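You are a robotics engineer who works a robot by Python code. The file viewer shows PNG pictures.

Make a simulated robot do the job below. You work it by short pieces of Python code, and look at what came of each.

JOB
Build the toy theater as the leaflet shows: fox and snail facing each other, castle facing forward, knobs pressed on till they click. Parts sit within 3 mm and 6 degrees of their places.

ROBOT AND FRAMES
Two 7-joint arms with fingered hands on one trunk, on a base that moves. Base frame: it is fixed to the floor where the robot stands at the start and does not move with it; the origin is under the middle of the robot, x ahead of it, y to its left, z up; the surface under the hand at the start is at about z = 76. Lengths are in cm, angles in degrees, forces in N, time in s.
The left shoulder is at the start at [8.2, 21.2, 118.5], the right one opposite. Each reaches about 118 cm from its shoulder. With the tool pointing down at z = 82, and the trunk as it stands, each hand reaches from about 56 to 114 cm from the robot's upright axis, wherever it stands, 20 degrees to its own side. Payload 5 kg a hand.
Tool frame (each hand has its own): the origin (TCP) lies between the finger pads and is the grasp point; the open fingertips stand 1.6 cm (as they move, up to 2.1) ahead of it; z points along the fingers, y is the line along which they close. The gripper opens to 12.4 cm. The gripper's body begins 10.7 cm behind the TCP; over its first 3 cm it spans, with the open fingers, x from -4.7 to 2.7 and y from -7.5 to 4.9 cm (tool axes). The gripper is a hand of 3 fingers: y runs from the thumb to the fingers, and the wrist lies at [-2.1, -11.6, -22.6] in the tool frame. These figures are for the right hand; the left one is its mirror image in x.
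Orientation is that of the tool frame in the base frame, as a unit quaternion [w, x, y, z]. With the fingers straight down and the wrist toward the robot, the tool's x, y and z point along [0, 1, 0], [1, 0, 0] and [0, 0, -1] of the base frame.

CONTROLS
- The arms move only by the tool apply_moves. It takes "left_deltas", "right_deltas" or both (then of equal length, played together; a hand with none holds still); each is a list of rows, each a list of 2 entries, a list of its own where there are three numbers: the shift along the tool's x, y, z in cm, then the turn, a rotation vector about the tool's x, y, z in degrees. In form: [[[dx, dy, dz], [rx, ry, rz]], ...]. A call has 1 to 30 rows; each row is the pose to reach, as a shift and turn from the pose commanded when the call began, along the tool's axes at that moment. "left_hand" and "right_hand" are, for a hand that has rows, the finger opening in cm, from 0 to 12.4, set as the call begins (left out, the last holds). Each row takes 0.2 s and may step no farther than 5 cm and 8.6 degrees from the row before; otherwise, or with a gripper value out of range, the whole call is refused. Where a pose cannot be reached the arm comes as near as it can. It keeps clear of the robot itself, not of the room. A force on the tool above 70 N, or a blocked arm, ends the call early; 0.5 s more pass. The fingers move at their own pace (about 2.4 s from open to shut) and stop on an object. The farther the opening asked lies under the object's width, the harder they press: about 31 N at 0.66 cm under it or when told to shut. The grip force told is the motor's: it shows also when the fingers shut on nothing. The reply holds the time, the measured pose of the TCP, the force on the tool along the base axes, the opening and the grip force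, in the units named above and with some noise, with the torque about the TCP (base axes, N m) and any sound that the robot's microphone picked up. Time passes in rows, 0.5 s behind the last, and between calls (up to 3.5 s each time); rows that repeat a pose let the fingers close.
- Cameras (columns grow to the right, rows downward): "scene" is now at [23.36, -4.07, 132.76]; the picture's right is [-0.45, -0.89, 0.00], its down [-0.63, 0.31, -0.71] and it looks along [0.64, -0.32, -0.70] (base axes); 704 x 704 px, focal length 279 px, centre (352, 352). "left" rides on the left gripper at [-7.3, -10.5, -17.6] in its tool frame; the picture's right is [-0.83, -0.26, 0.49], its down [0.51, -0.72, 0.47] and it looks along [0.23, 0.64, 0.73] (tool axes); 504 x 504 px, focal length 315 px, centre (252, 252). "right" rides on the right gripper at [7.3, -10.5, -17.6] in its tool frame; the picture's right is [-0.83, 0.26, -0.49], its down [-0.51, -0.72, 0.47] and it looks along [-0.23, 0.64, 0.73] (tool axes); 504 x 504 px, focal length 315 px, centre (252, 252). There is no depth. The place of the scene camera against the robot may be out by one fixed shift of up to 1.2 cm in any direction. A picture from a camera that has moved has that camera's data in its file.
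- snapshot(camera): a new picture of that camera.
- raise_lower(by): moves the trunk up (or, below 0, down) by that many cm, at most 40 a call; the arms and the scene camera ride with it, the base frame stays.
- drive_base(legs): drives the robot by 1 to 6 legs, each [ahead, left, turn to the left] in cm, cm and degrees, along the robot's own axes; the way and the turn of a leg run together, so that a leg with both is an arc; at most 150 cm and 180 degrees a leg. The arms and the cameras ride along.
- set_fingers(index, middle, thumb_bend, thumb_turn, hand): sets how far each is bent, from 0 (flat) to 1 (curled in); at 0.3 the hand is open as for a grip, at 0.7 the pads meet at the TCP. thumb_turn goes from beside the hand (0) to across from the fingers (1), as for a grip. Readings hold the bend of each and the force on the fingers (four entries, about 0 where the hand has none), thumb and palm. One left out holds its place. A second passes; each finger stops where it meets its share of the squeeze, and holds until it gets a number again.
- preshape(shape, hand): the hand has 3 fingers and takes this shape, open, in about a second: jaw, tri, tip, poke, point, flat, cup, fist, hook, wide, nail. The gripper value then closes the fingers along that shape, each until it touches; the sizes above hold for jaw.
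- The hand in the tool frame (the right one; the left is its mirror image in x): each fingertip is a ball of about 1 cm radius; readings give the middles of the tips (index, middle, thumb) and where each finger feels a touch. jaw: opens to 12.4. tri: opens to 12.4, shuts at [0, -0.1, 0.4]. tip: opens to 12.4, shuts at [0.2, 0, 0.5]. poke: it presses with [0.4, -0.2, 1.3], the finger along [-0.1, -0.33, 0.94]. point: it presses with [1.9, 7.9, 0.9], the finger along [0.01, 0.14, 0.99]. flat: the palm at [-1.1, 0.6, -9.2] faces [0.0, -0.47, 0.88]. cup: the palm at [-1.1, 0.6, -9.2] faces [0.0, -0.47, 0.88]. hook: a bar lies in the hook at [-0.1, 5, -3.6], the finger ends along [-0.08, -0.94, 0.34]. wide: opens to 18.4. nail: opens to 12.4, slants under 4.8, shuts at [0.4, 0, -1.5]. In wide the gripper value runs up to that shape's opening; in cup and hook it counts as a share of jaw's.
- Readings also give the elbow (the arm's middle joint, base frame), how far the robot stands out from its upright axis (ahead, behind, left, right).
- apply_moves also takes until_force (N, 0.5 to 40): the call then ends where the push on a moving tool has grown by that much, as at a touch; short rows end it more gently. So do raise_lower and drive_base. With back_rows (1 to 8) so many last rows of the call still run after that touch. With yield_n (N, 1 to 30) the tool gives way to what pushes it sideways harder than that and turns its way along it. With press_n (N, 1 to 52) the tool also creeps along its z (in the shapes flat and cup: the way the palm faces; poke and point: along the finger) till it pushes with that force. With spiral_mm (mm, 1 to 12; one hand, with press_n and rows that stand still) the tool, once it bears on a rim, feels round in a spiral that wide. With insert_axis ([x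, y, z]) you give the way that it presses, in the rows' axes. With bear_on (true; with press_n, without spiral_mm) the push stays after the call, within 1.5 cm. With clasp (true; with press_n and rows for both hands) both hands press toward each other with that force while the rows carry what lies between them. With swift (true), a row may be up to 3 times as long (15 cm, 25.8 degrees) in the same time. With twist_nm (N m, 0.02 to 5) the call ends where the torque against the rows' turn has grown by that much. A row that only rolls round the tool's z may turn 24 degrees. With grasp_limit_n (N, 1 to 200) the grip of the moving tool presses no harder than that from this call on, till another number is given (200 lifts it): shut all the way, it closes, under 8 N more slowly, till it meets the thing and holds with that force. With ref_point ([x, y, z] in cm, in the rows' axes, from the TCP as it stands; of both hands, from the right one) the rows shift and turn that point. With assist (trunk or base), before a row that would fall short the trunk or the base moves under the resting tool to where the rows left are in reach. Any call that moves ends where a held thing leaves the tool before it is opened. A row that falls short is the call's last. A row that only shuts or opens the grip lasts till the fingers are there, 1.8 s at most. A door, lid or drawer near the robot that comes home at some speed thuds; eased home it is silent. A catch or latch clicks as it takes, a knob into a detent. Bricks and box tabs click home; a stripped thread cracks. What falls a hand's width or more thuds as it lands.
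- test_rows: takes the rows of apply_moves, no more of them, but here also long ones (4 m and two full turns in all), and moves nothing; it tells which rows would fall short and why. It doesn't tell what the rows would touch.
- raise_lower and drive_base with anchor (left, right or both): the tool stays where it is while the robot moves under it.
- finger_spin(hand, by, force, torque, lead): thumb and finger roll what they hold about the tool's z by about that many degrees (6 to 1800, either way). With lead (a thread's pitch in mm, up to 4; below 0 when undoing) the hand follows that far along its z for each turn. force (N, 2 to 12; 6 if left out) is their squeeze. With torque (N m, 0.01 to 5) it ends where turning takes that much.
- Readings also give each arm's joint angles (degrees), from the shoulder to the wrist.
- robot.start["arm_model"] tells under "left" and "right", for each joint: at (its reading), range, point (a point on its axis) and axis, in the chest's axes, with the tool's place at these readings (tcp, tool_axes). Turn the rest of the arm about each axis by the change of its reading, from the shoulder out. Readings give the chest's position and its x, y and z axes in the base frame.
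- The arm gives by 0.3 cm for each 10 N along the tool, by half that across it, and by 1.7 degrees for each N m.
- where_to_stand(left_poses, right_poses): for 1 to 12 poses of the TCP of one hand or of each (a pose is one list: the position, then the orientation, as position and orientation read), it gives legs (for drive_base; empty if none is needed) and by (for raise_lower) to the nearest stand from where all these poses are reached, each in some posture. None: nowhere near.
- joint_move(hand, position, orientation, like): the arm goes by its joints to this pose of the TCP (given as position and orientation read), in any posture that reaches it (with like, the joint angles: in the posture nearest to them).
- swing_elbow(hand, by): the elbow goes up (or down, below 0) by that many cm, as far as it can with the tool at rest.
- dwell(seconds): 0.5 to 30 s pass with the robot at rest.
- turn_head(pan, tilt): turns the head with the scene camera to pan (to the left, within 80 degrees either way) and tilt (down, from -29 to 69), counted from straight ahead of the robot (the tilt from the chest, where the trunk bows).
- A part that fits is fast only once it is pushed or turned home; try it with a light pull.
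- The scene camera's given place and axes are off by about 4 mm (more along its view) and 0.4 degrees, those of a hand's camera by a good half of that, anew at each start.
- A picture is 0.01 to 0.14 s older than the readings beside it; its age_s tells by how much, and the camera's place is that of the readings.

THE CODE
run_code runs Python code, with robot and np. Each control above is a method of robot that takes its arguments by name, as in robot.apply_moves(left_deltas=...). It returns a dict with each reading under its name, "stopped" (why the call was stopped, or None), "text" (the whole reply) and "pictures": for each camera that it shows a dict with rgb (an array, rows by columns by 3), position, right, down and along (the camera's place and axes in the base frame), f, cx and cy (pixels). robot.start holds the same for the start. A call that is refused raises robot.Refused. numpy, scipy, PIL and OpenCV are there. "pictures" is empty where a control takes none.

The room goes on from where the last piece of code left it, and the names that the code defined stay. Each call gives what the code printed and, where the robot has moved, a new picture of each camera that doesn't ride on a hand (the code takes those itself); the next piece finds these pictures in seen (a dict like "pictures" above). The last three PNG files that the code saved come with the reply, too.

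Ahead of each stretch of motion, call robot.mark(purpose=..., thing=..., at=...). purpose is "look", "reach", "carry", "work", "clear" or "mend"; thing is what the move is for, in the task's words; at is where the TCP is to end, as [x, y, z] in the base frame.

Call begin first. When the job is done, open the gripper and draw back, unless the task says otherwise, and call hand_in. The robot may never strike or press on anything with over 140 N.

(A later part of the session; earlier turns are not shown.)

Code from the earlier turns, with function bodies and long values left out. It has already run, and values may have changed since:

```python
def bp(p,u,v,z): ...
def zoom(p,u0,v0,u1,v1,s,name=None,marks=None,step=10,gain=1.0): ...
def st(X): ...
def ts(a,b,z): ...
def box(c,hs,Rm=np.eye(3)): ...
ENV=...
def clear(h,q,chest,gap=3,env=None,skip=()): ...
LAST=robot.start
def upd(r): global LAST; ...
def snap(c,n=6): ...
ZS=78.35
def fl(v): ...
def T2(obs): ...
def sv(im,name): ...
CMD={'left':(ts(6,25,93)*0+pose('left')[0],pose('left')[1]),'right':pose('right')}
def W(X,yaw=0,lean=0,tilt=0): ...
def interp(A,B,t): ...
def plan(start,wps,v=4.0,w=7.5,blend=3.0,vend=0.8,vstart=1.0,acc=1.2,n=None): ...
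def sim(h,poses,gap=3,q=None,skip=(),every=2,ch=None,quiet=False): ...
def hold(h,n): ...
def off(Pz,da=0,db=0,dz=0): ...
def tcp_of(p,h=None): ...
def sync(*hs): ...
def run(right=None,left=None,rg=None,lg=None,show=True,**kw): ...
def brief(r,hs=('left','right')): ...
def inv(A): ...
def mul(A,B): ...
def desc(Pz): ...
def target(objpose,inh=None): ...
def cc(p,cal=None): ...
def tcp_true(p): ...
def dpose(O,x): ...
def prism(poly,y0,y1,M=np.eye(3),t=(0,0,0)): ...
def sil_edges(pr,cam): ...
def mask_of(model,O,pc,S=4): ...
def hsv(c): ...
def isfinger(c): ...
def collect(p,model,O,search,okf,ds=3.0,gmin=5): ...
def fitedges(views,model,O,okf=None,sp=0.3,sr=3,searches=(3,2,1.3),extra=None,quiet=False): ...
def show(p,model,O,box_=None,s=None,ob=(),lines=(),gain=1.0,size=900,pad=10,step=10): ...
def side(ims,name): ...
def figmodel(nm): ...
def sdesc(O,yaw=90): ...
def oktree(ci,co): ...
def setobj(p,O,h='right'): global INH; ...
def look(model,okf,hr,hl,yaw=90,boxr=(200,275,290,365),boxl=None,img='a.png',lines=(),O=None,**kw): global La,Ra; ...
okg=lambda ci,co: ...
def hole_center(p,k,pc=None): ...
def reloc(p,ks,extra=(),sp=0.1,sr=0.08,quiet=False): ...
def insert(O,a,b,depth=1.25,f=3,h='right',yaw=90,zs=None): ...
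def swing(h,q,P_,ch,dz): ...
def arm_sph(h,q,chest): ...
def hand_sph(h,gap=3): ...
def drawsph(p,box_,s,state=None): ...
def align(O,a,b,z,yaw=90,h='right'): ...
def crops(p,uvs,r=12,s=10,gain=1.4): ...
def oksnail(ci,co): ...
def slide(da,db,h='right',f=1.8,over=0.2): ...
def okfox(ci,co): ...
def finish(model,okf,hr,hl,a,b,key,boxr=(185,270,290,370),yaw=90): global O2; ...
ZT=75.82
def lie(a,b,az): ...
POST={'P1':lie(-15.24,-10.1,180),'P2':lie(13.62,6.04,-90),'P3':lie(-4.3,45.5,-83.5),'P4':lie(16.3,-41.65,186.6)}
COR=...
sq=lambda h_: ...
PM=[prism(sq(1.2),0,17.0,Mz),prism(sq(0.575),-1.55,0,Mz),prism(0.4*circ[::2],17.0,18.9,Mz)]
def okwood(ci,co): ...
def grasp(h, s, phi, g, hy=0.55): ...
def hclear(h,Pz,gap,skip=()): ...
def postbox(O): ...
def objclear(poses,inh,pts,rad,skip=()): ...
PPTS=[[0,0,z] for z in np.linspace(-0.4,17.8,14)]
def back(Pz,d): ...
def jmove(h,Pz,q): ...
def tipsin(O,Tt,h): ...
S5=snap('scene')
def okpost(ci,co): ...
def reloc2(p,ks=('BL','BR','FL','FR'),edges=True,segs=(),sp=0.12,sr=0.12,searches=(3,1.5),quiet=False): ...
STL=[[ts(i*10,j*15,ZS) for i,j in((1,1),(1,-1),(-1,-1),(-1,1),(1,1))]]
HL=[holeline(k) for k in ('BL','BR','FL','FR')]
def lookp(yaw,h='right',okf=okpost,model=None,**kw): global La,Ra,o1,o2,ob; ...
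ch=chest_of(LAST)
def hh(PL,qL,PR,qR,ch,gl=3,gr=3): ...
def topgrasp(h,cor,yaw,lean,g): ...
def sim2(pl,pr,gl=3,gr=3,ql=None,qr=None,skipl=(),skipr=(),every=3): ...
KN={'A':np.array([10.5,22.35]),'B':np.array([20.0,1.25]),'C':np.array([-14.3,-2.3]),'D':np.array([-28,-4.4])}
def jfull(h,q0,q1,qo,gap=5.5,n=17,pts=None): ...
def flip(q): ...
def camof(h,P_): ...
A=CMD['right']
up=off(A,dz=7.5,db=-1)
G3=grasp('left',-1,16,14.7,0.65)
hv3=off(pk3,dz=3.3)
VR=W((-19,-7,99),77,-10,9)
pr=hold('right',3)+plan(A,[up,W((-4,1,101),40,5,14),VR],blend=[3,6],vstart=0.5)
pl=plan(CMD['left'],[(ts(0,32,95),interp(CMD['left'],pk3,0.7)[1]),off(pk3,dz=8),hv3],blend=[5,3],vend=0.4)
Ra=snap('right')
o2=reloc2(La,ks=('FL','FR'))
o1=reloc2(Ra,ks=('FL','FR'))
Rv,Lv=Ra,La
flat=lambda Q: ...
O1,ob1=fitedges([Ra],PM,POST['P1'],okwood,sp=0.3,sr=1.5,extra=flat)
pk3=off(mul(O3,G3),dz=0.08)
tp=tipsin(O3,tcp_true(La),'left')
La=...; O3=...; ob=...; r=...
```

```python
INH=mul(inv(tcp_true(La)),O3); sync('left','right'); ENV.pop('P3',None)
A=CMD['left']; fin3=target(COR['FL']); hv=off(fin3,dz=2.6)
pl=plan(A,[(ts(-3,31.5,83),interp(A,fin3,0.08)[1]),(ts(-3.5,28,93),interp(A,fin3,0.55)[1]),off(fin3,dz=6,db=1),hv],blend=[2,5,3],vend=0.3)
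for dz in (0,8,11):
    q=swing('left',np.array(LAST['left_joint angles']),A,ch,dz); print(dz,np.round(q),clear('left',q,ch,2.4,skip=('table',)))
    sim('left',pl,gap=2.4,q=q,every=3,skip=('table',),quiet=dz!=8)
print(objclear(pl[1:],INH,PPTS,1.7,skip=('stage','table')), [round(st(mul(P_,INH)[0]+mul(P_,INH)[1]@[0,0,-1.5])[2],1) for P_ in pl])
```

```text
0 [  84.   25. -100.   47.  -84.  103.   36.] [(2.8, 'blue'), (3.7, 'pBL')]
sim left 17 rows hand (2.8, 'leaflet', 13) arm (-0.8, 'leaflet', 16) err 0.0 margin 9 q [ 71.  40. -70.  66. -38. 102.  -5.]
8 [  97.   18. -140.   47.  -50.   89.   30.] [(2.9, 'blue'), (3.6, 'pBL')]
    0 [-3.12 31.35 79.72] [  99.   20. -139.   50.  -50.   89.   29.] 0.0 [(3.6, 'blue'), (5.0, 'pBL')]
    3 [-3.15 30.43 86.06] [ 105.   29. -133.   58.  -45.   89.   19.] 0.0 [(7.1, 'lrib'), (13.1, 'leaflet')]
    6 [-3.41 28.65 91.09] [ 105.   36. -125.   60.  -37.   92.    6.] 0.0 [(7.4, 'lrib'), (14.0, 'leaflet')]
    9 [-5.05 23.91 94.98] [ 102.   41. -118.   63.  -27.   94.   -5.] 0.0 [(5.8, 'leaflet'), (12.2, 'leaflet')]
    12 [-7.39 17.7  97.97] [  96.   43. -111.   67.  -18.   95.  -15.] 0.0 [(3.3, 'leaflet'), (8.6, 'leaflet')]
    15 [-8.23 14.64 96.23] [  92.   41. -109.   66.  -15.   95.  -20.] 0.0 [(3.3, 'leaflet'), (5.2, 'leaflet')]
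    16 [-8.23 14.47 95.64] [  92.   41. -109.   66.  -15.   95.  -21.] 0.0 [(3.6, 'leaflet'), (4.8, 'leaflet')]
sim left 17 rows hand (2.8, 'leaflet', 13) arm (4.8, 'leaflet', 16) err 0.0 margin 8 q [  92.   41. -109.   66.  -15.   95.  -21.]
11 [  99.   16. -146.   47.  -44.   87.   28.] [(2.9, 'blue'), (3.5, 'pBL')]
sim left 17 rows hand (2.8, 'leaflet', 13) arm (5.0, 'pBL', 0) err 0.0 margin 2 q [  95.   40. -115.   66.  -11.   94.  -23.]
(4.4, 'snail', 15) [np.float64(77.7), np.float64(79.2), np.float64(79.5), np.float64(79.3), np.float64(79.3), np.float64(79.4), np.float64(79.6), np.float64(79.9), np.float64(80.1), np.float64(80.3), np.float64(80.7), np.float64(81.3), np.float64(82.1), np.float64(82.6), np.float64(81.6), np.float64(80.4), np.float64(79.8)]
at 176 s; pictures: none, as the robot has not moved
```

```python
robot.mark(purpose='carry',thing='post',at=fl(fin3[0]))
r=upd(robot.swing_elbow(hand='left',by=8)); brief(r,('left',)); sync('left'); print(st(CMD['left'][0])-st(A[0]))
A=CMD['left']; hv1=off(fin3,dz=5,db=0.3)
pl=plan(A,[(ts(-3,31.5,83.5),interp(A,fin3,0.08)[1]),(ts(-3.5,28,94),interp(A,fin3,0.55)[1]),off(fin3,dz=6,db=3,da=0.8),hv1],blend=[2,5,3],vend=0.5)
q=sim('left',pl,gap=2.4,skip=('table',),quiet=True)
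if clear('left',q,ch,2.4)[1][0]>4.5:
    r=run(left=pl)
    La=snap('left');Ra=snap('right');o2=reloc2(La,ks=('FL','FR'));o1=reloc2(Ra,ks=('FL','FR'))
    O=mul(tcp_true(La),INH)
    O2,ob=fitedges([La,Ra],PM,O,okpost,sp=0.3,sr=3,searches=(5,3,1.5)); print(sdesc(O,0),sdesc(O2,0)); print(tipsin(O2,tcp_true(La),'left'))
    side([show(La,PM,O2,(0,0,504,504),2,ob+o2,lines=HL+STL,step=50)],'a.png')
    side([show(Ra,PM,O2,(200,100,400,260),5,ob+o1,lines=HL+STL)],'b.png')
```

```text
t 177.5 stopped: None
  left F [0.11 0.34 0.8 ] T [ 0.03 -0.01  0.02] gap 2.11 grip 15.9 [8.7, 5.0, 0.1, 0.0, 13.9, 0.1] tips [[-0.86, 1.73, 0.46], [1.59, 1.74, 0.42], [-0.02, -2.25, 0.28]] touch [[-0.86, 0.97, 0.52], [1.59, 1.03, 0.4], [-0.02, -1.35, 0.29]]
     q [97.5, 17.4, -140.5, 46.8, -49.2, 89.0, 29.7] [(0.4, 'table'), (3.5, 'pBL')]
[ 0.   -0.02 -0.03]
sim left 16 rows hand (2.6, 'leaflet', 15) arm (5.0, 'pBL', 0) err 0.01 margin 7 q [  94.   42. -110.   68.  -14.   95.  -19.]
left at [-8.13 14.75 97.82] err [ 0.1  -0.02 -0.23] rot [0.25 0.23 0.11]
t 181.1 stopped: None
  left F [-0.26 -0.18 -0.4 ] T [-0.01  0.03  0.02] gap 1.92 grip 15.7 [8.9, 4.8, 0.1, 0.0, 13.7, 0.0] tips [[-0.86, 1.73, 0.46], [1.59, 1.74, 0.42], [-0.1, -2.07, 0.26]] touch [[-0.92, 1.17, 0.45], [1.57, 1.05, 0.42], [-0.12, -1.32, 0.3]]
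     q [88.5, 42.6, -99.5, 67.2, -20.1, 96.2, -14.9] [(2.7, 'leaflet'), (5.0, 'leaflet')]
reloc2 left n 31 holes 6 [ 0.06  0.03 -0.08] [ 0.07 -0.03  0.03] rms 0.14
reloc2 right n 40 holes 16 [-0.    0.06 -0.05] [0.03 0.   0.06] rms 0.15
fit n [153, 26] rms px 0.32 moved [ 0.05 -0.01  0.09 -0.88  0.36 -2.82] sd [0.02 0.04 0.03 0.3  0.16 0.37]
(array([-8.07, 13.58, 83.33]), array([0.32, 0.2 , 0.13])) (array([-8.02, 13.58, 83.43]), array([-0.56,  0.57, -2.69]))
[[-1.95  0.8  13.33]
 [-1.94  0.12 15.68]
 [ 1.85  0.91 14.12]]
at 181 s; pictures: scene, a.png, b.png
```

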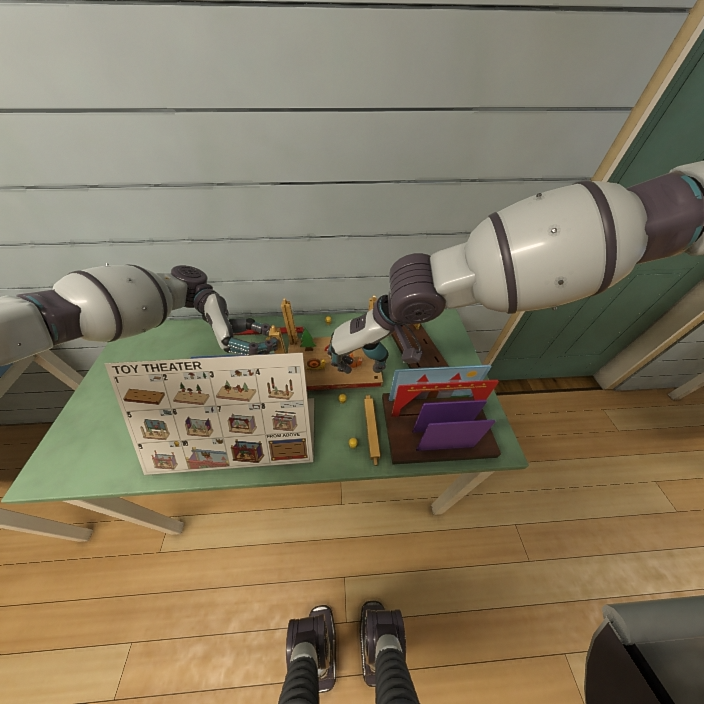

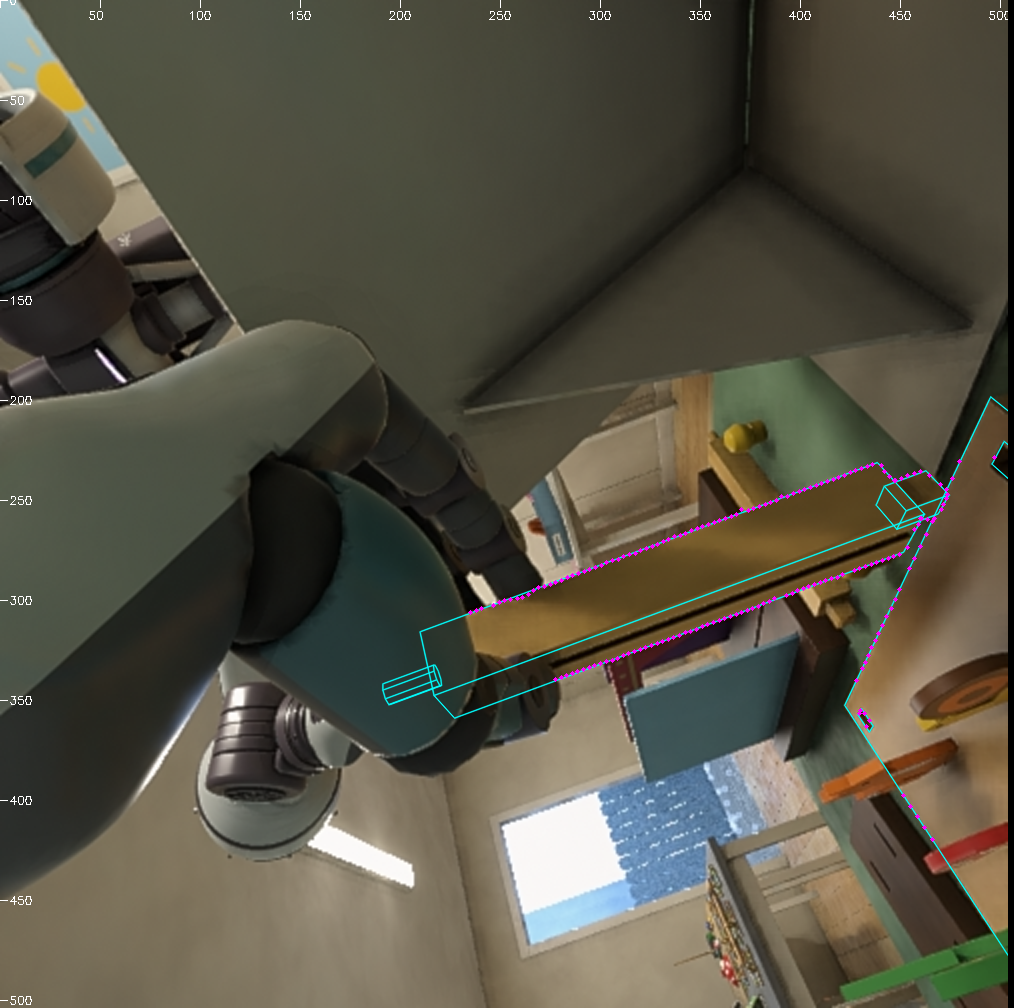

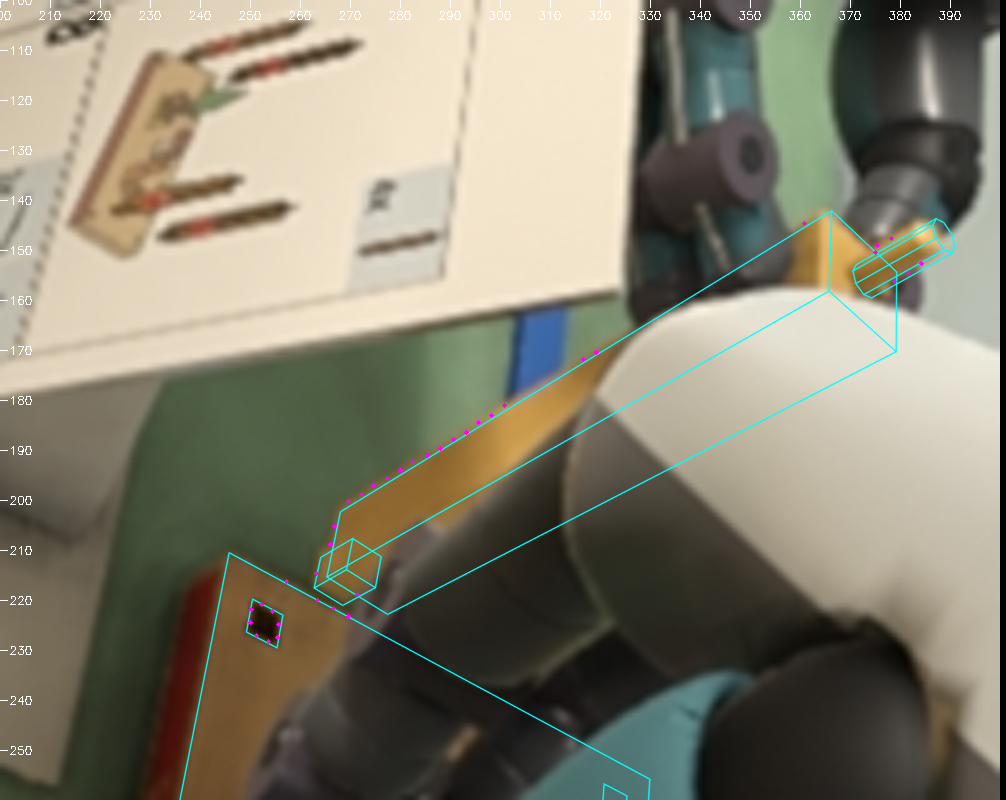

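```python
INH=mul(inv(tcp_true(La)),O2); dC=tcp_true(La)[0]-tcp_of(La)[0]
r=upd(robot.swing_elbow(hand='left',by=4)); brief(r,('left',)); sync('left'); CMD['left']=(CMD['left'][0]+dC,CMD['left'][1])
r=run(left=plan(CMD['left'],[target(off(COR['FL'],dz=2.15))],v=1,w=3,vend=0.2,vstart=0.6))
def lookp(yaw,h='right',okf=okpost,model=None,ks=('FL','FR'),**kw):
    global Ra,La,o1,o2,ob
    model=model or PM
    Ra=snap('right');La=snap('left');o1=reloc2(Ra,ks=ks);o2=reloc2(La,ks=ks)
    O=mul(tcp_true(Ra if h=='right' else La),INH); print('expected',sdesc(O,yaw))
    O2,ob=fitedges([Ra,La],model,O,okf,**kw); print('measured',sdesc(O2,yaw),'tip',st(O2[0]+O2[1]@[0,0,-1.55])); return O2
O2=lookp(0,'left',sp=0.3,sr=2)
side([show(La,PM,O2,(400,180,504,380),5,ob+o2,lines=HL+STL,gain=1.5),show(Ra,PM,O2,(230,160,330,250),8,ob+o1,lines=HL+STL,gain=1.2)],'b.png')
```

```text
t 182.2 stopped: None
  left F [-0.04  0.51 -0.2 ] T [ 0.04  0.02 -0.02] gap 1.92 grip 16.1 [9.0, 4.7, 0.1, 0.1, 13.6, 0.1] tips [[-0.86, 1.73, 0.46], [1.59, 1.74, 0.42], [-0.1, -2.07, 0.26]] touch [[-0.91, 1.08, 0.51], [1.6, 1.12, 0.4], [-0.11, -1.26, 0.29]]
     q [96.5, 40.5, -115.2, 67.0, -10.8, 94.5, -21.7] [(2.7, 'leaflet'), (7.1, 'leaflet')]
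left at [-8.38 14.27 95.43] err [0.05 0.02 0.31] rot [-0.17 -0.25  0.19]
t 183.4 stopped: None
  left F [ 0.02 -0.41 -0.2 ] T [0.   0.03 0.02] gap 1.92 grip 15.6 [8.8, 4.7, 0.0, 0.0, 13.6, 0.0] tips [[-0.86, 1.73, 0.46], [1.59, 1.74, 0.42], [-0.1, -2.07, 0.26]] touch [[-0.93, 1.1, 0.48], [1.61, 1.13, 0.43], [-0.15, -1.32, 0.28]]
     q [94.8, 41.3, -114.7, 68.4, -11.3, 90.1, -22.3] [(3.3, 'leaflet'), (5.1, 'leaflet')]
reloc2 right n 37 holes 14 [ 0.    0.06 -0.07] [0.01 0.01 0.08] rms 0.12
reloc2 left n 23 holes 7 [ 0.04  0.11 -0.14] [ 0.03 -0.04 -0.04] rms 0.15
expected (array([-8.05, 13.3 , 80.99]), array([-0.15, -0.29,  0.16]))
fit n [20, 147] rms px 0.23 moved [-0.01 -0.   -0.03  0.62 -0.32  0.37] sd [0.02 0.04 0.03 0.34 0.18 0.46]
measured (array([-8.06, 13.3 , 80.96]), array([ 0.47, -0.61,  0.53])) tip [-8.04 13.31 79.41]
at 183 s; pictures: scene, b.png
```

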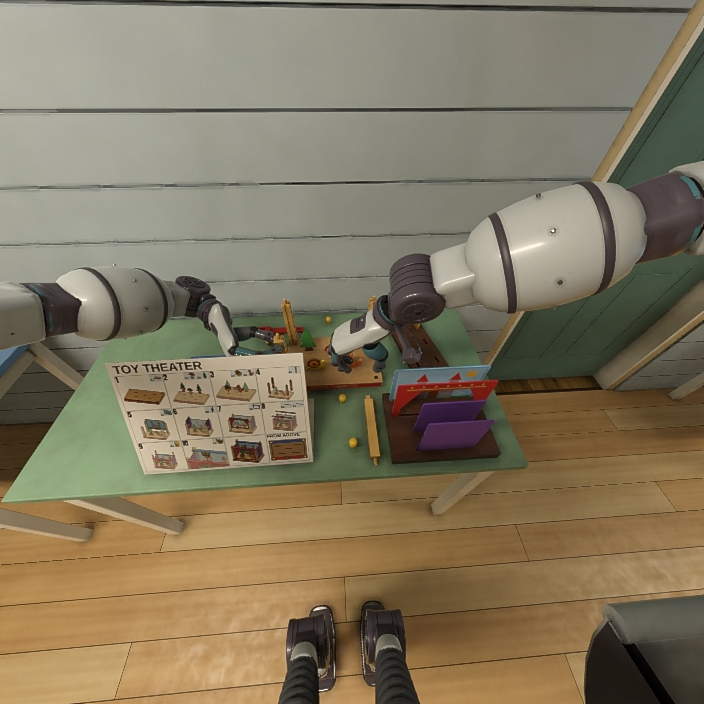

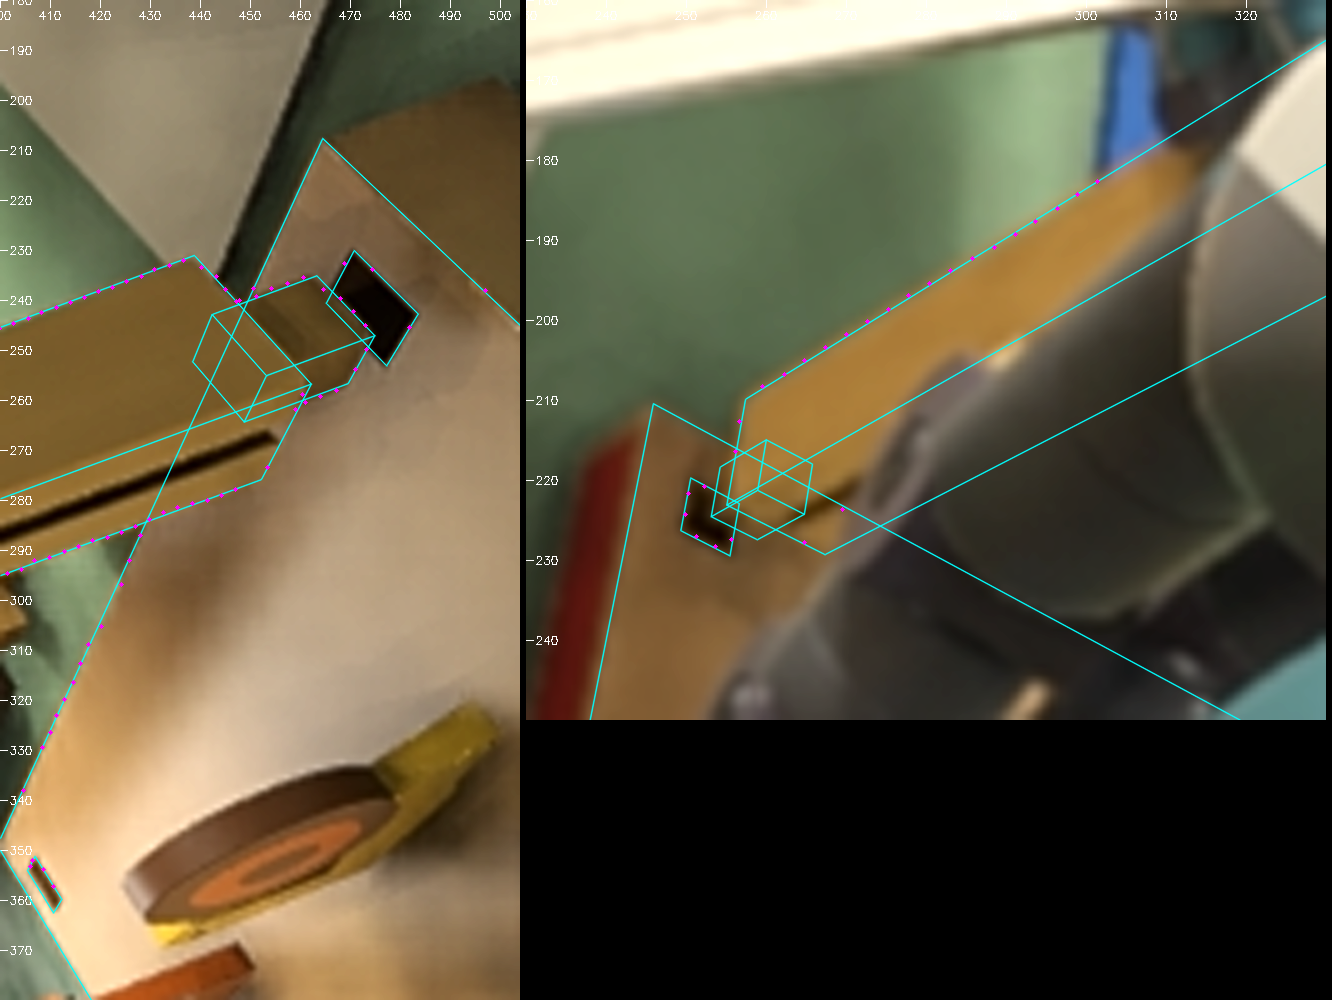

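```python
def tipof(O): return st(O[0]+O[1]@[0,0,-1.55])
setobj(La,O2,'left'); A=CMD['left']; t=tipof(O2); da,db=-8.2-t[0],13.2-t[1]
r=run(left=[off(A,da*0.6,db*0.6,-0.15),off(A,da,db,-0.35),off(A,da,db,-0.48)])
O2=lookp(0,'left',sp=0.15,sr=1); t=tipof(O2); da,db=-8.2-t[0],13.2-t[1]; print(da,db)
if max(abs(da),abs(db))<0.13:
    setobj(La,O2,'left'); A=CMD['left']; H_=t[2]-ZS
    r=run(left=[off(A,da*0.7,db*0.7,-z) for z in [0.08,H_*0.8,H_+0.1,H_+0.25,H_+0.5,H_+0.9,H_+1.3,H_+1.65,H_+1.9]],until_force=3)
    O2=lookp(0,'left',sp=0.3,sr=2)
side([show(La,PM,O2,(400,180,504,380),5,ob+o2,lines=HL+STL,gain=1.5),show(Ra,PM,O2,(230,160,330,250),8,ob+o1,lines=HL+STL,gain=1.2)],'b.png')
```

```text
left at [-8.67 13.95 94.89] err [-0.16 -0.33  0.09] rot [-0.01  0.06 -0.11]
t 184.2 stopped: None
  left F [0.73 1.05 0.  ] T [ 0.02 -0.01  0.02] gap 1.92 grip 16.4 [8.9, 4.6, 0.0, 0.0, 13.6, 0.0] tips [[-0.86, 1.73, 0.46], [1.59, 1.74, 0.42], [-0.1, -2.07, 0.26]] touch [[-0.87, 1.07, 0.53], [1.59, 1.12, 0.42], [-0.08, -1.35, 0.39]]
     q [94.3, 41.0, -114.6, 68.3, -11.4, 89.9, -22.6] [(3.4, 'leaflet'), (4.7, 'leaflet')]
reloc2 right n 31 holes 8 [-0.04  0.04  0.02] [0.07 0.02 0.06] rms 0.12
reloc2 left n 19 holes 4 [ 0.11  0.01 -0.1 ] [ 0.06 -0.04  0.06] rms 0.11
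expected (array([-8.26, 12.86, 80.44]), array([ 0.52, -0.58,  0.48]))
fit n [25, 142] rms px 0.27 moved [ 0.12  0.22  0.15 -0.01 -0.02 -1.59] sd [0.02 0.03 0.02 0.33 0.17 0.4 ]
measured (array([-8.14, 13.09, 80.59]), array([ 0.52, -0.59, -1.11])) tip [-8.13 13.1  79.04]
-0.07130034196300983 0.10056106601005865
left at [-8.64 14.06 93.17] err [-0.04  0.05  0.67] rot [-0.14 -0.16 -0.15]
t 186.6 stopped: stopped in row 9 (left hand): the force on the tool changed by as much as was asked; the commanded pose now lies on the row's line, as far along as the tool got
  * stopped in row 9 (left hand) the force on the tool changed by as much as was asked; the commanded pose now lies on the row's line, as far along as the tool got
  left F [1.03 0.4  0.7 ] T [ 0.01 -0.01  0.01] gap 2.08 grip 15.5 [8.9, 4.3, 0.0, 0.0, 13.8, 0.0] tips [[-0.79, 1.61, 0.42], [1.59, 1.74, 0.42], [0.0, -2.24, 0.36]] touch [[-0.83, 0.98, 0.38], [1.61, 1.0, 0.42], [-0.02, -1.28, 0.29]]
     q [93.2, 40.0, -115.6, 66.5, -11.0, 90.1, -24.4] [(3.1, 'lrib'), (3.6, 'leaflet')]
reloc2 right n 29 holes 8 [-0.02  0.06 -0.03] [0.05 0.02 0.06] rms 0.11
reloc2 left n 19 holes 3 [ 0.03  0.03 -0.13] [ 0.13 -0.02  0.04] rms 0.08
expected (array([-8.15, 13.22, 78.83]), array([ 0.52, -0.77, -1.22]))
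fit n [24, 122] rms px 0.2 moved [ 0.15  0.27  0.2  -0.22  0.11 -2.54] sd [0.02 0.04 0.03 0.4  0.18 0.42]
measured (array([-8.  , 13.48, 79.03]), array([ 0.32, -0.65, -3.75])) tip [-7.99 13.49 77.48]
at 187 s; pictures: scene, b.png
```

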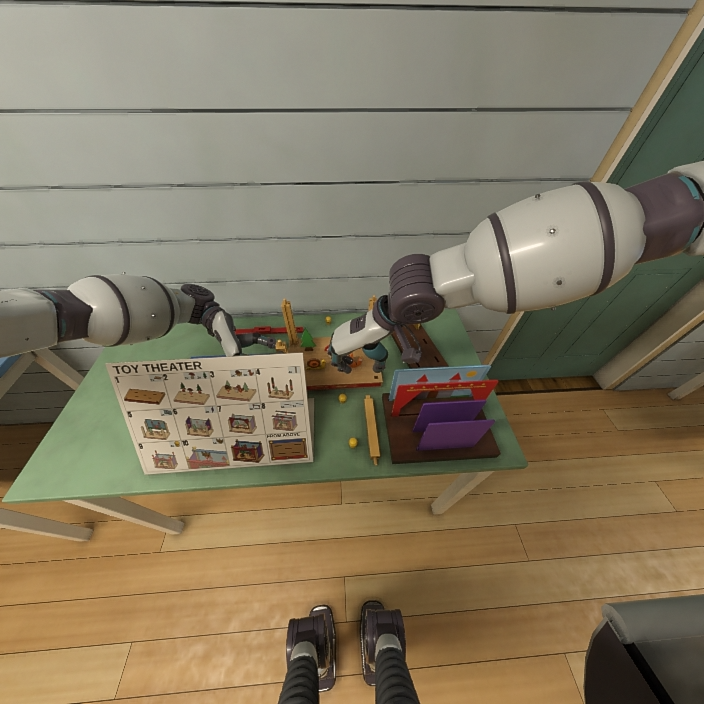

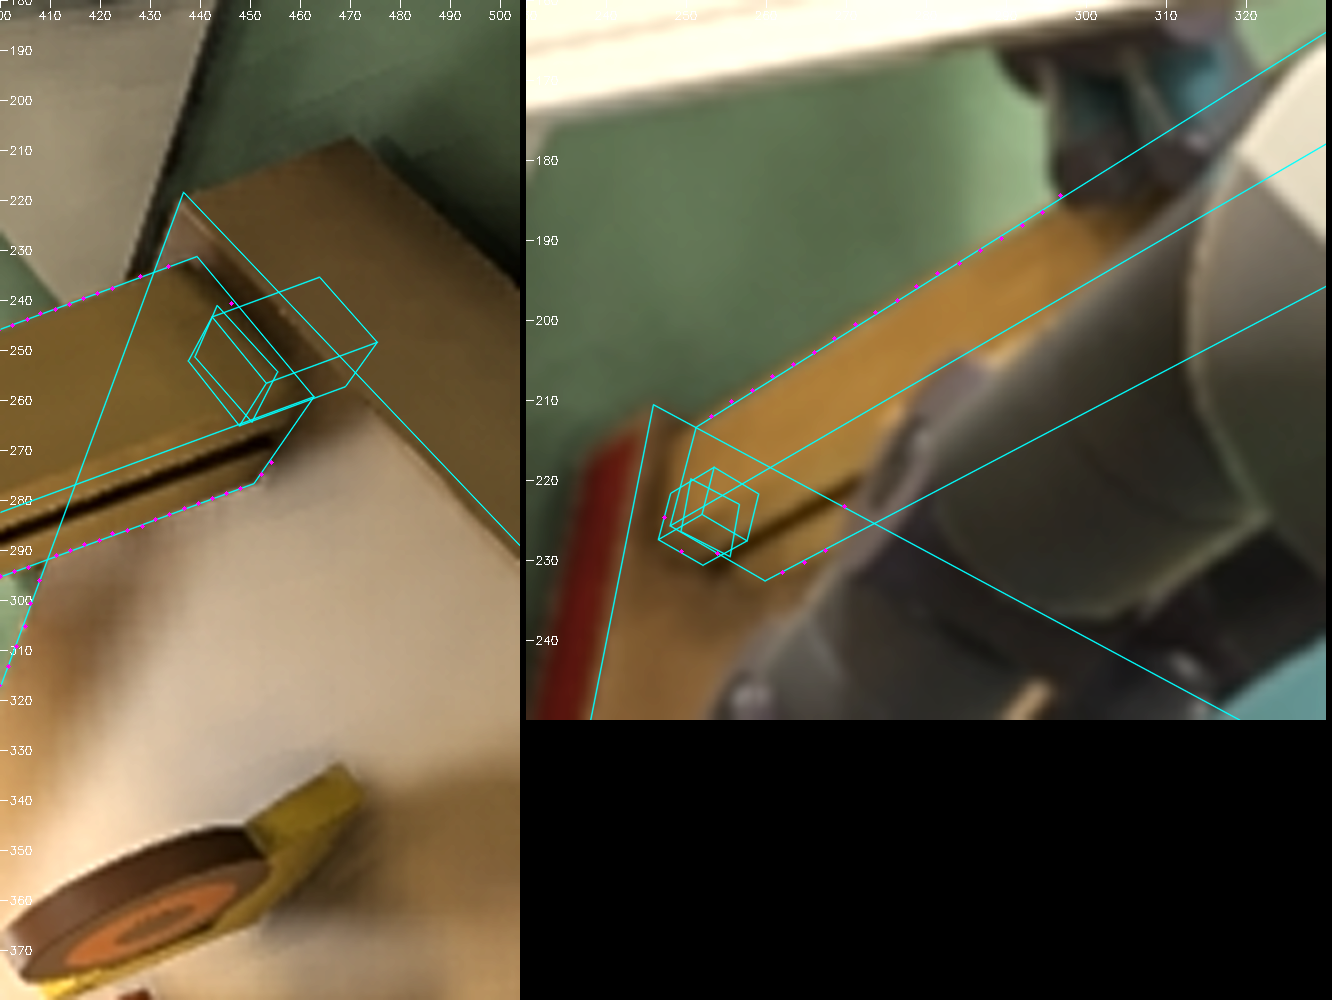

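```python
print([ (pr_['V0'].min(0),pr_['V1'].max(0)) for pr_ in PM])
PB=[pr_ for pr_ in PM if max(pr_['V0'][:,2].max(),pr_['V1'][:,2].max())>1]
O2,ob=fitedges([Ra,La],PB,COR['FL'],okpost,sp=0.2,sr=1.5); print(sdesc(O2,0))
side([show(La,PB,COR['FL'],(400,200,480,300),8,ob+o2,lines=HL+STL,gain=1.5),show(Ra,PB,COR['FL'],(235,190,295,250),12,ob+o1,lines=HL+STL,gain=1.2)],'b.png')
```

```text
[(array([-1.2, -1.2,  0. ]), array([ 1.2,  1.2, 17. ])), (array([-0.57, -0.57, -1.55]), array([0.57, 0.57, 0.  ])), (array([-0.4, -0.4, 17. ]), array([ 0.4,  0.4, 18.9]))]
fit n [26, 129] rms px 0.23 moved [ 0.08  0.05  0.23 -0.13 -0.45 -2.3 ] sd [0.02 0.04 0.03 0.39 0.18 0.43]
(array([-8.12, 13.25, 78.91]), array([-0.13, -0.45, -2.3 ]))
at 187 s; pictures: b.png
```

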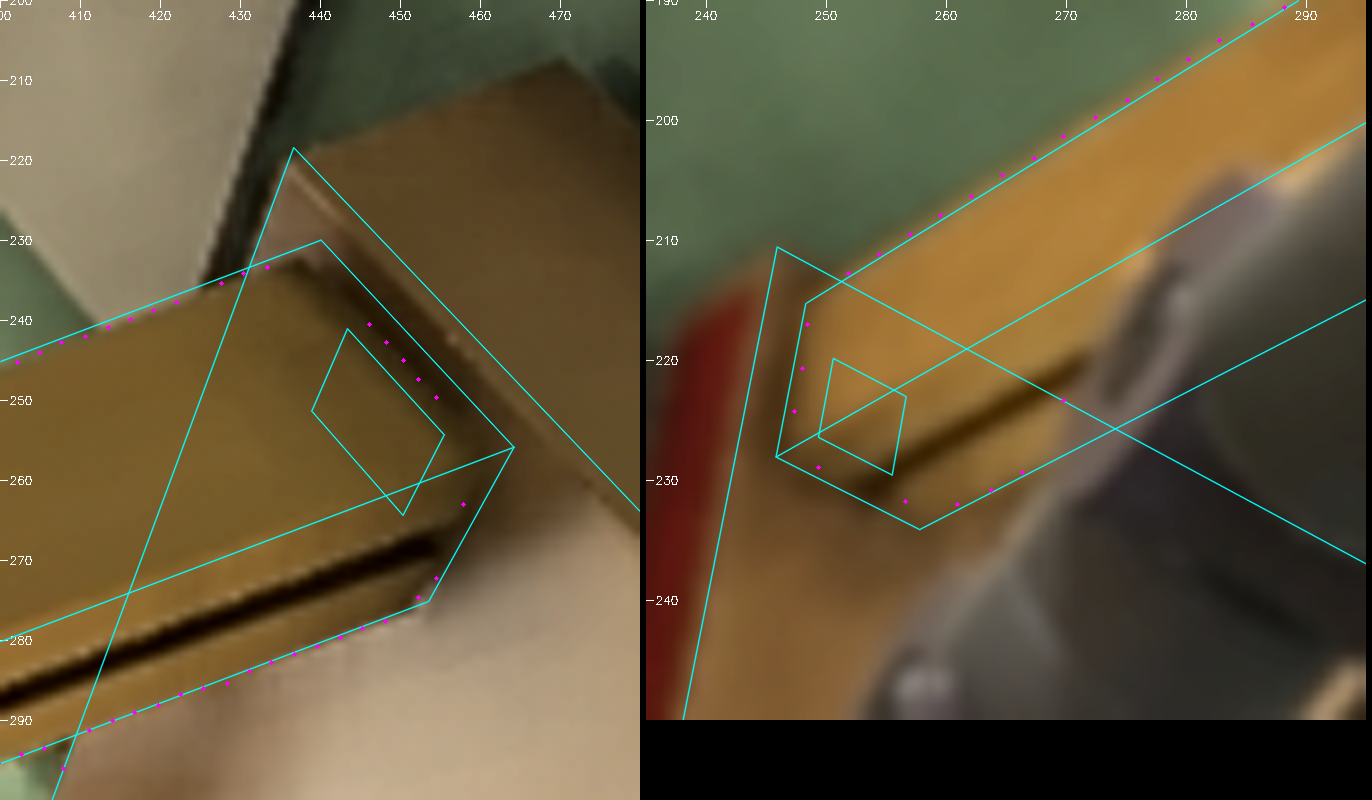

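```python
sync('left'); A=CMD['left']; z0=A[0][2]
robot.mark(purpose='work',thing='post',at=fl(off(A,dz=-0.25)[0]))
r=run(left=[off(A,0.02,0,-z) for z in (0.15,0.3,0.45,0.6)],until_force=5)
Ra=snap('right');La=snap('left');o1=reloc2(Ra,ks=('FR',));o2=reloc2(La,ks=('FR',))
O2,ob=fitedges([Ra,La],PB,COR['FL'],okpost,sp=0.2,sr=1.5); print(sdesc(O2,0), CMD['left'][0][2]-z0)
side([show(La,PB,COR['FL'],(400,200,480,300),8,ob+o2,lines=HL+STL,gain=1.5),show(Ra,PB,COR['FL'],(235,190,295,250),12,ob+o1,lines=HL+STL,gain=1.2)],'b.png')
```

```text
left at [-8.67 14.   93.1 ] err [-0.05 -0.06  0.53] rot [0.03 0.05 0.02]
t 187.9 stopped: stopped in row 4 (left hand): the force on the tool changed by as much as was asked; the commanded pose now lies on the row's line, as far along as the tool got
  * stopped in row 4 (left hand) the force on the tool changed by as much as was asked; the commanded pose now lies on the row's line, as far along as the tool got
  left F [0.34 0.62 1.1 ] T [ 0.   -0.04  0.  ] gap 2.09 grip 15.6 [9.3, 4.2, 0.0, 0.0, 13.7, 0.1] tips [[-0.79, 1.61, 0.42], [1.59, 1.74, 0.42], [0.0, -2.24, 0.36]] touch [[-0.81, 1.04, 0.39], [1.64, 1.02, 0.38], [0.04, -1.36, 0.28]]
     q [93.0, 40.0, -115.4, 66.3, -11.1, 90.2, -24.3] [(3.0, 'lrib'), (3.5, 'leaflet')]
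reloc2 right n 34 holes 8 [-0.03  0.05 -0.01] [0.06 0.01 0.06] rms 0.13
reloc2 left n 15 holes 3 [ 0.09  0.01 -0.13] [ 0.11 -0.03  0.07] rms 0.08
fit n [26, 130] rms px 0.22 moved [ 0.21  0.28 -0.04 -0.17 -0.12 -4.54] sd [0.02 0.04 0.03 0.42 0.19 0.4 ]
(array([-7.99, 13.48, 78.64]), array([-0.17, -0.12, -4.54])) -0.07122117690622076
at 188 s; pictures: scene, b.png
```

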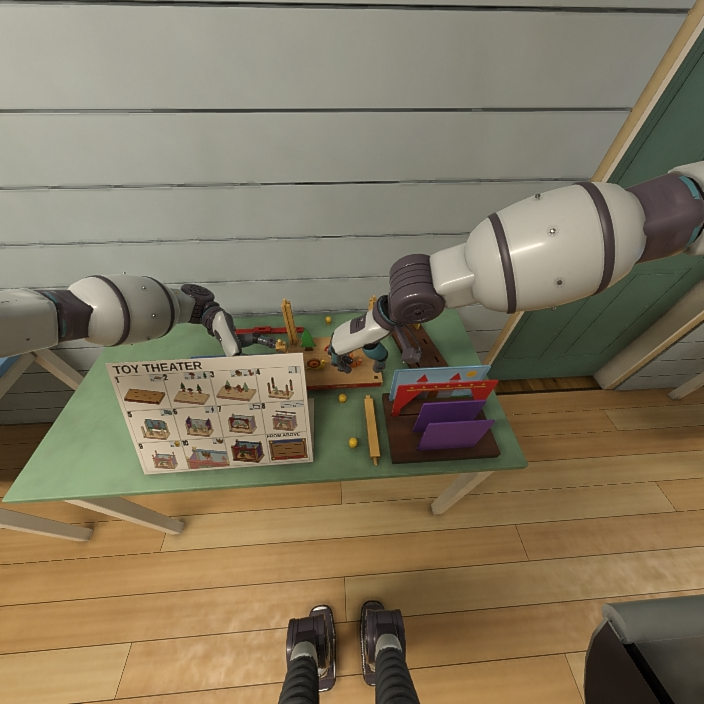

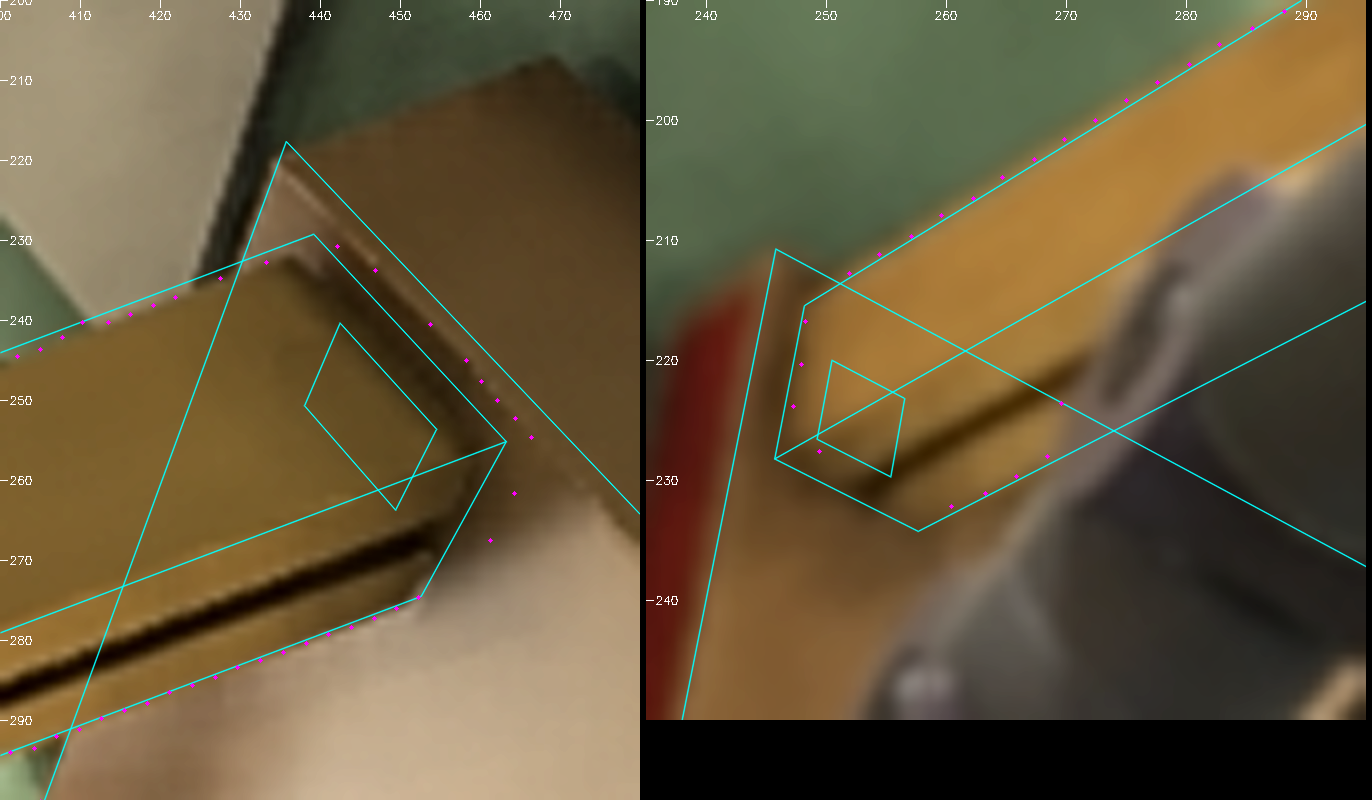

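```python
Lw=La
side([zoom(Rv,85,395,235,504,6),zoom(Lw,270,310,410,420,6,gain=1.4)],'a.png')
sv(zoom(S5,380,355,510,470,9),'b.png')
```

```text
at 188 s; pictures: a.png, b.png
```

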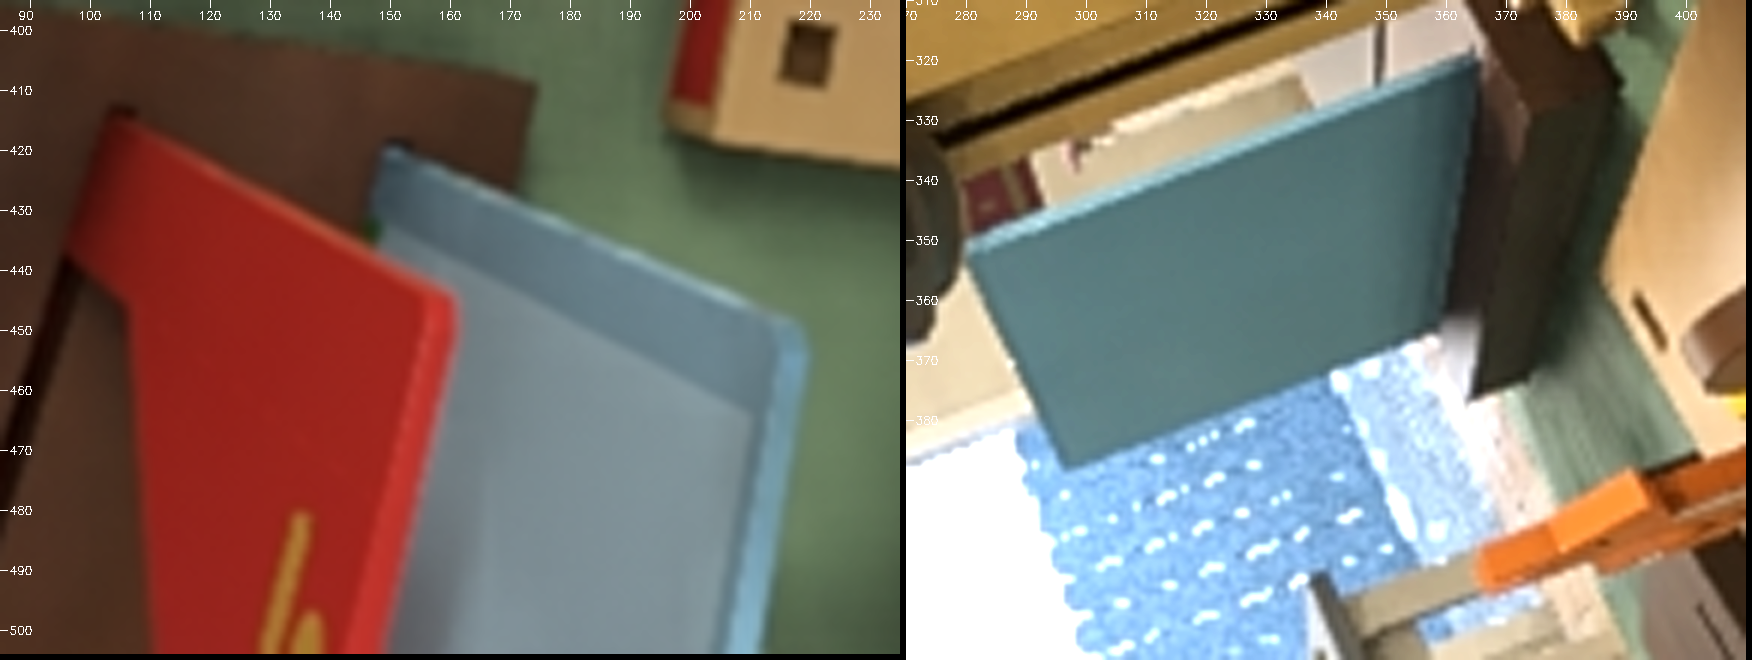

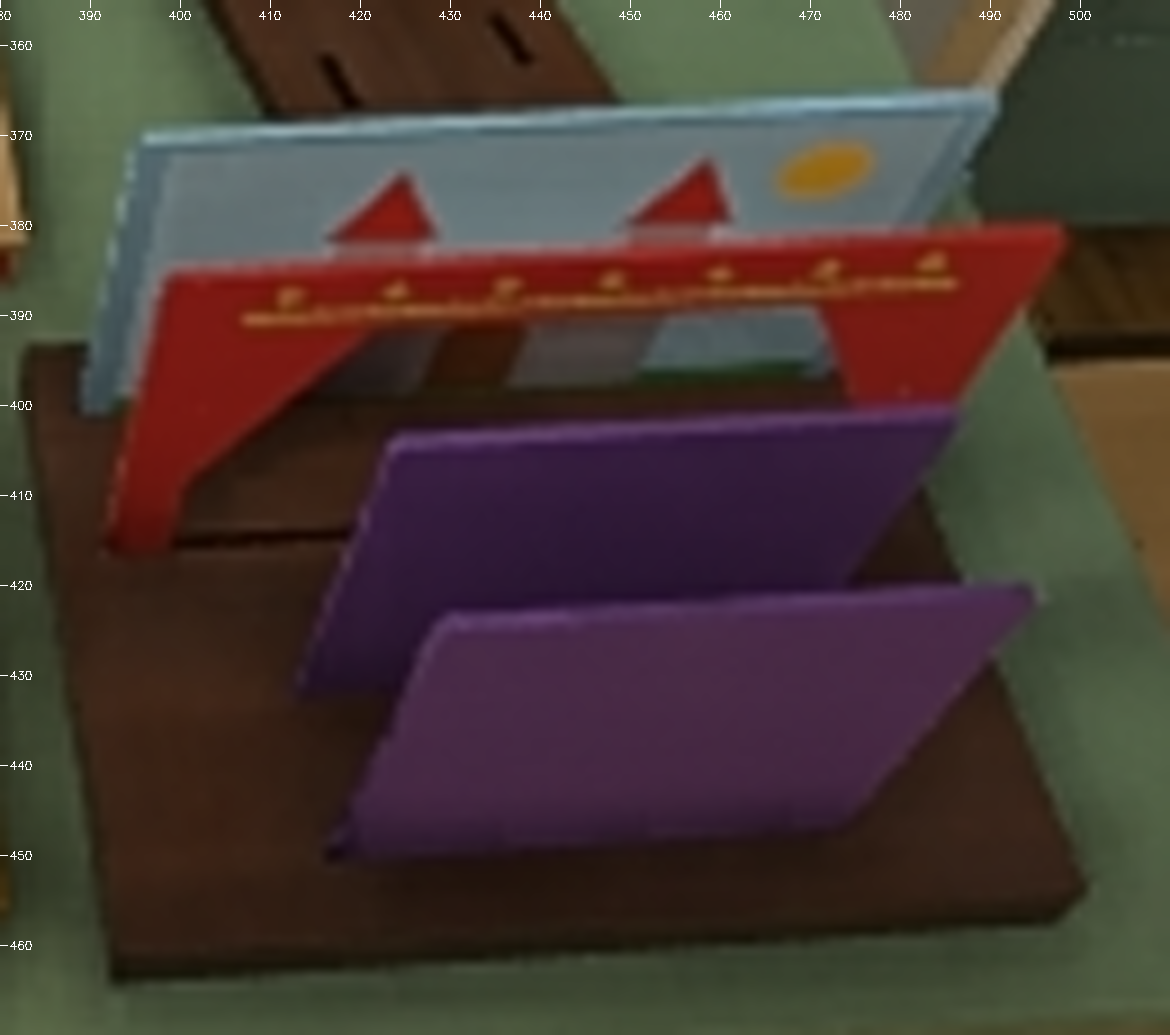

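```python
print('sky TL',T2([(Rv,217.5,449.5),(Lw,279.8,351.5)]),T2([(Rv,217.5,449.5),(S5,395.6,370.4)]))
print('sky TR',T2([(S5,491,365.8),(Lw,296.3,388.7)]))
print('sky BL at rack',T2([(Rv,151,419.5),(Lw,365,320)]))
print('rack corner',T2([(Rv,174.6,409.2),(Lw,373.3,329.3)]),T2([(Rv,174.6,409.2),(S5,382.5,393.5)]))
print('red TL',T2([(Rv,159,444),(S5,398.2,385.8)]))
pcR=cc(Rv); print([st(bp(pcR,u,v,78.1)) for u,v in ((174.6,409.2),(100,397.5),(0,383.5))])
```

```text
sky TL (array([-16.26, -15.94,  92.81]), np.float64(0.4)) (array([-11.04, -17.12,  84.68]), np.float64(0.6))
sky TR (array([-16.4 , -40.15,  92.57]), np.float64(2.1))
sky BL at rack (array([-16.26, -15.85,  78.4 ]), np.float64(0.7))
rack corner (array([-13.9 , -14.48,  78.41]), np.float64(0.0)) (array([-10.53, -14.67,  71.37]), np.float64(1.5))
red TL (array([-19.09, -16.18,  88.88]), np.float64(4.3))
[array([-13.75, -14.5 ,  78.1 ]), array([-22.26, -14.42,  78.1 ]), array([-31.04, -14.46,  78.1 ])]
at 188 s; pictures: none, as the robot has not moved
```

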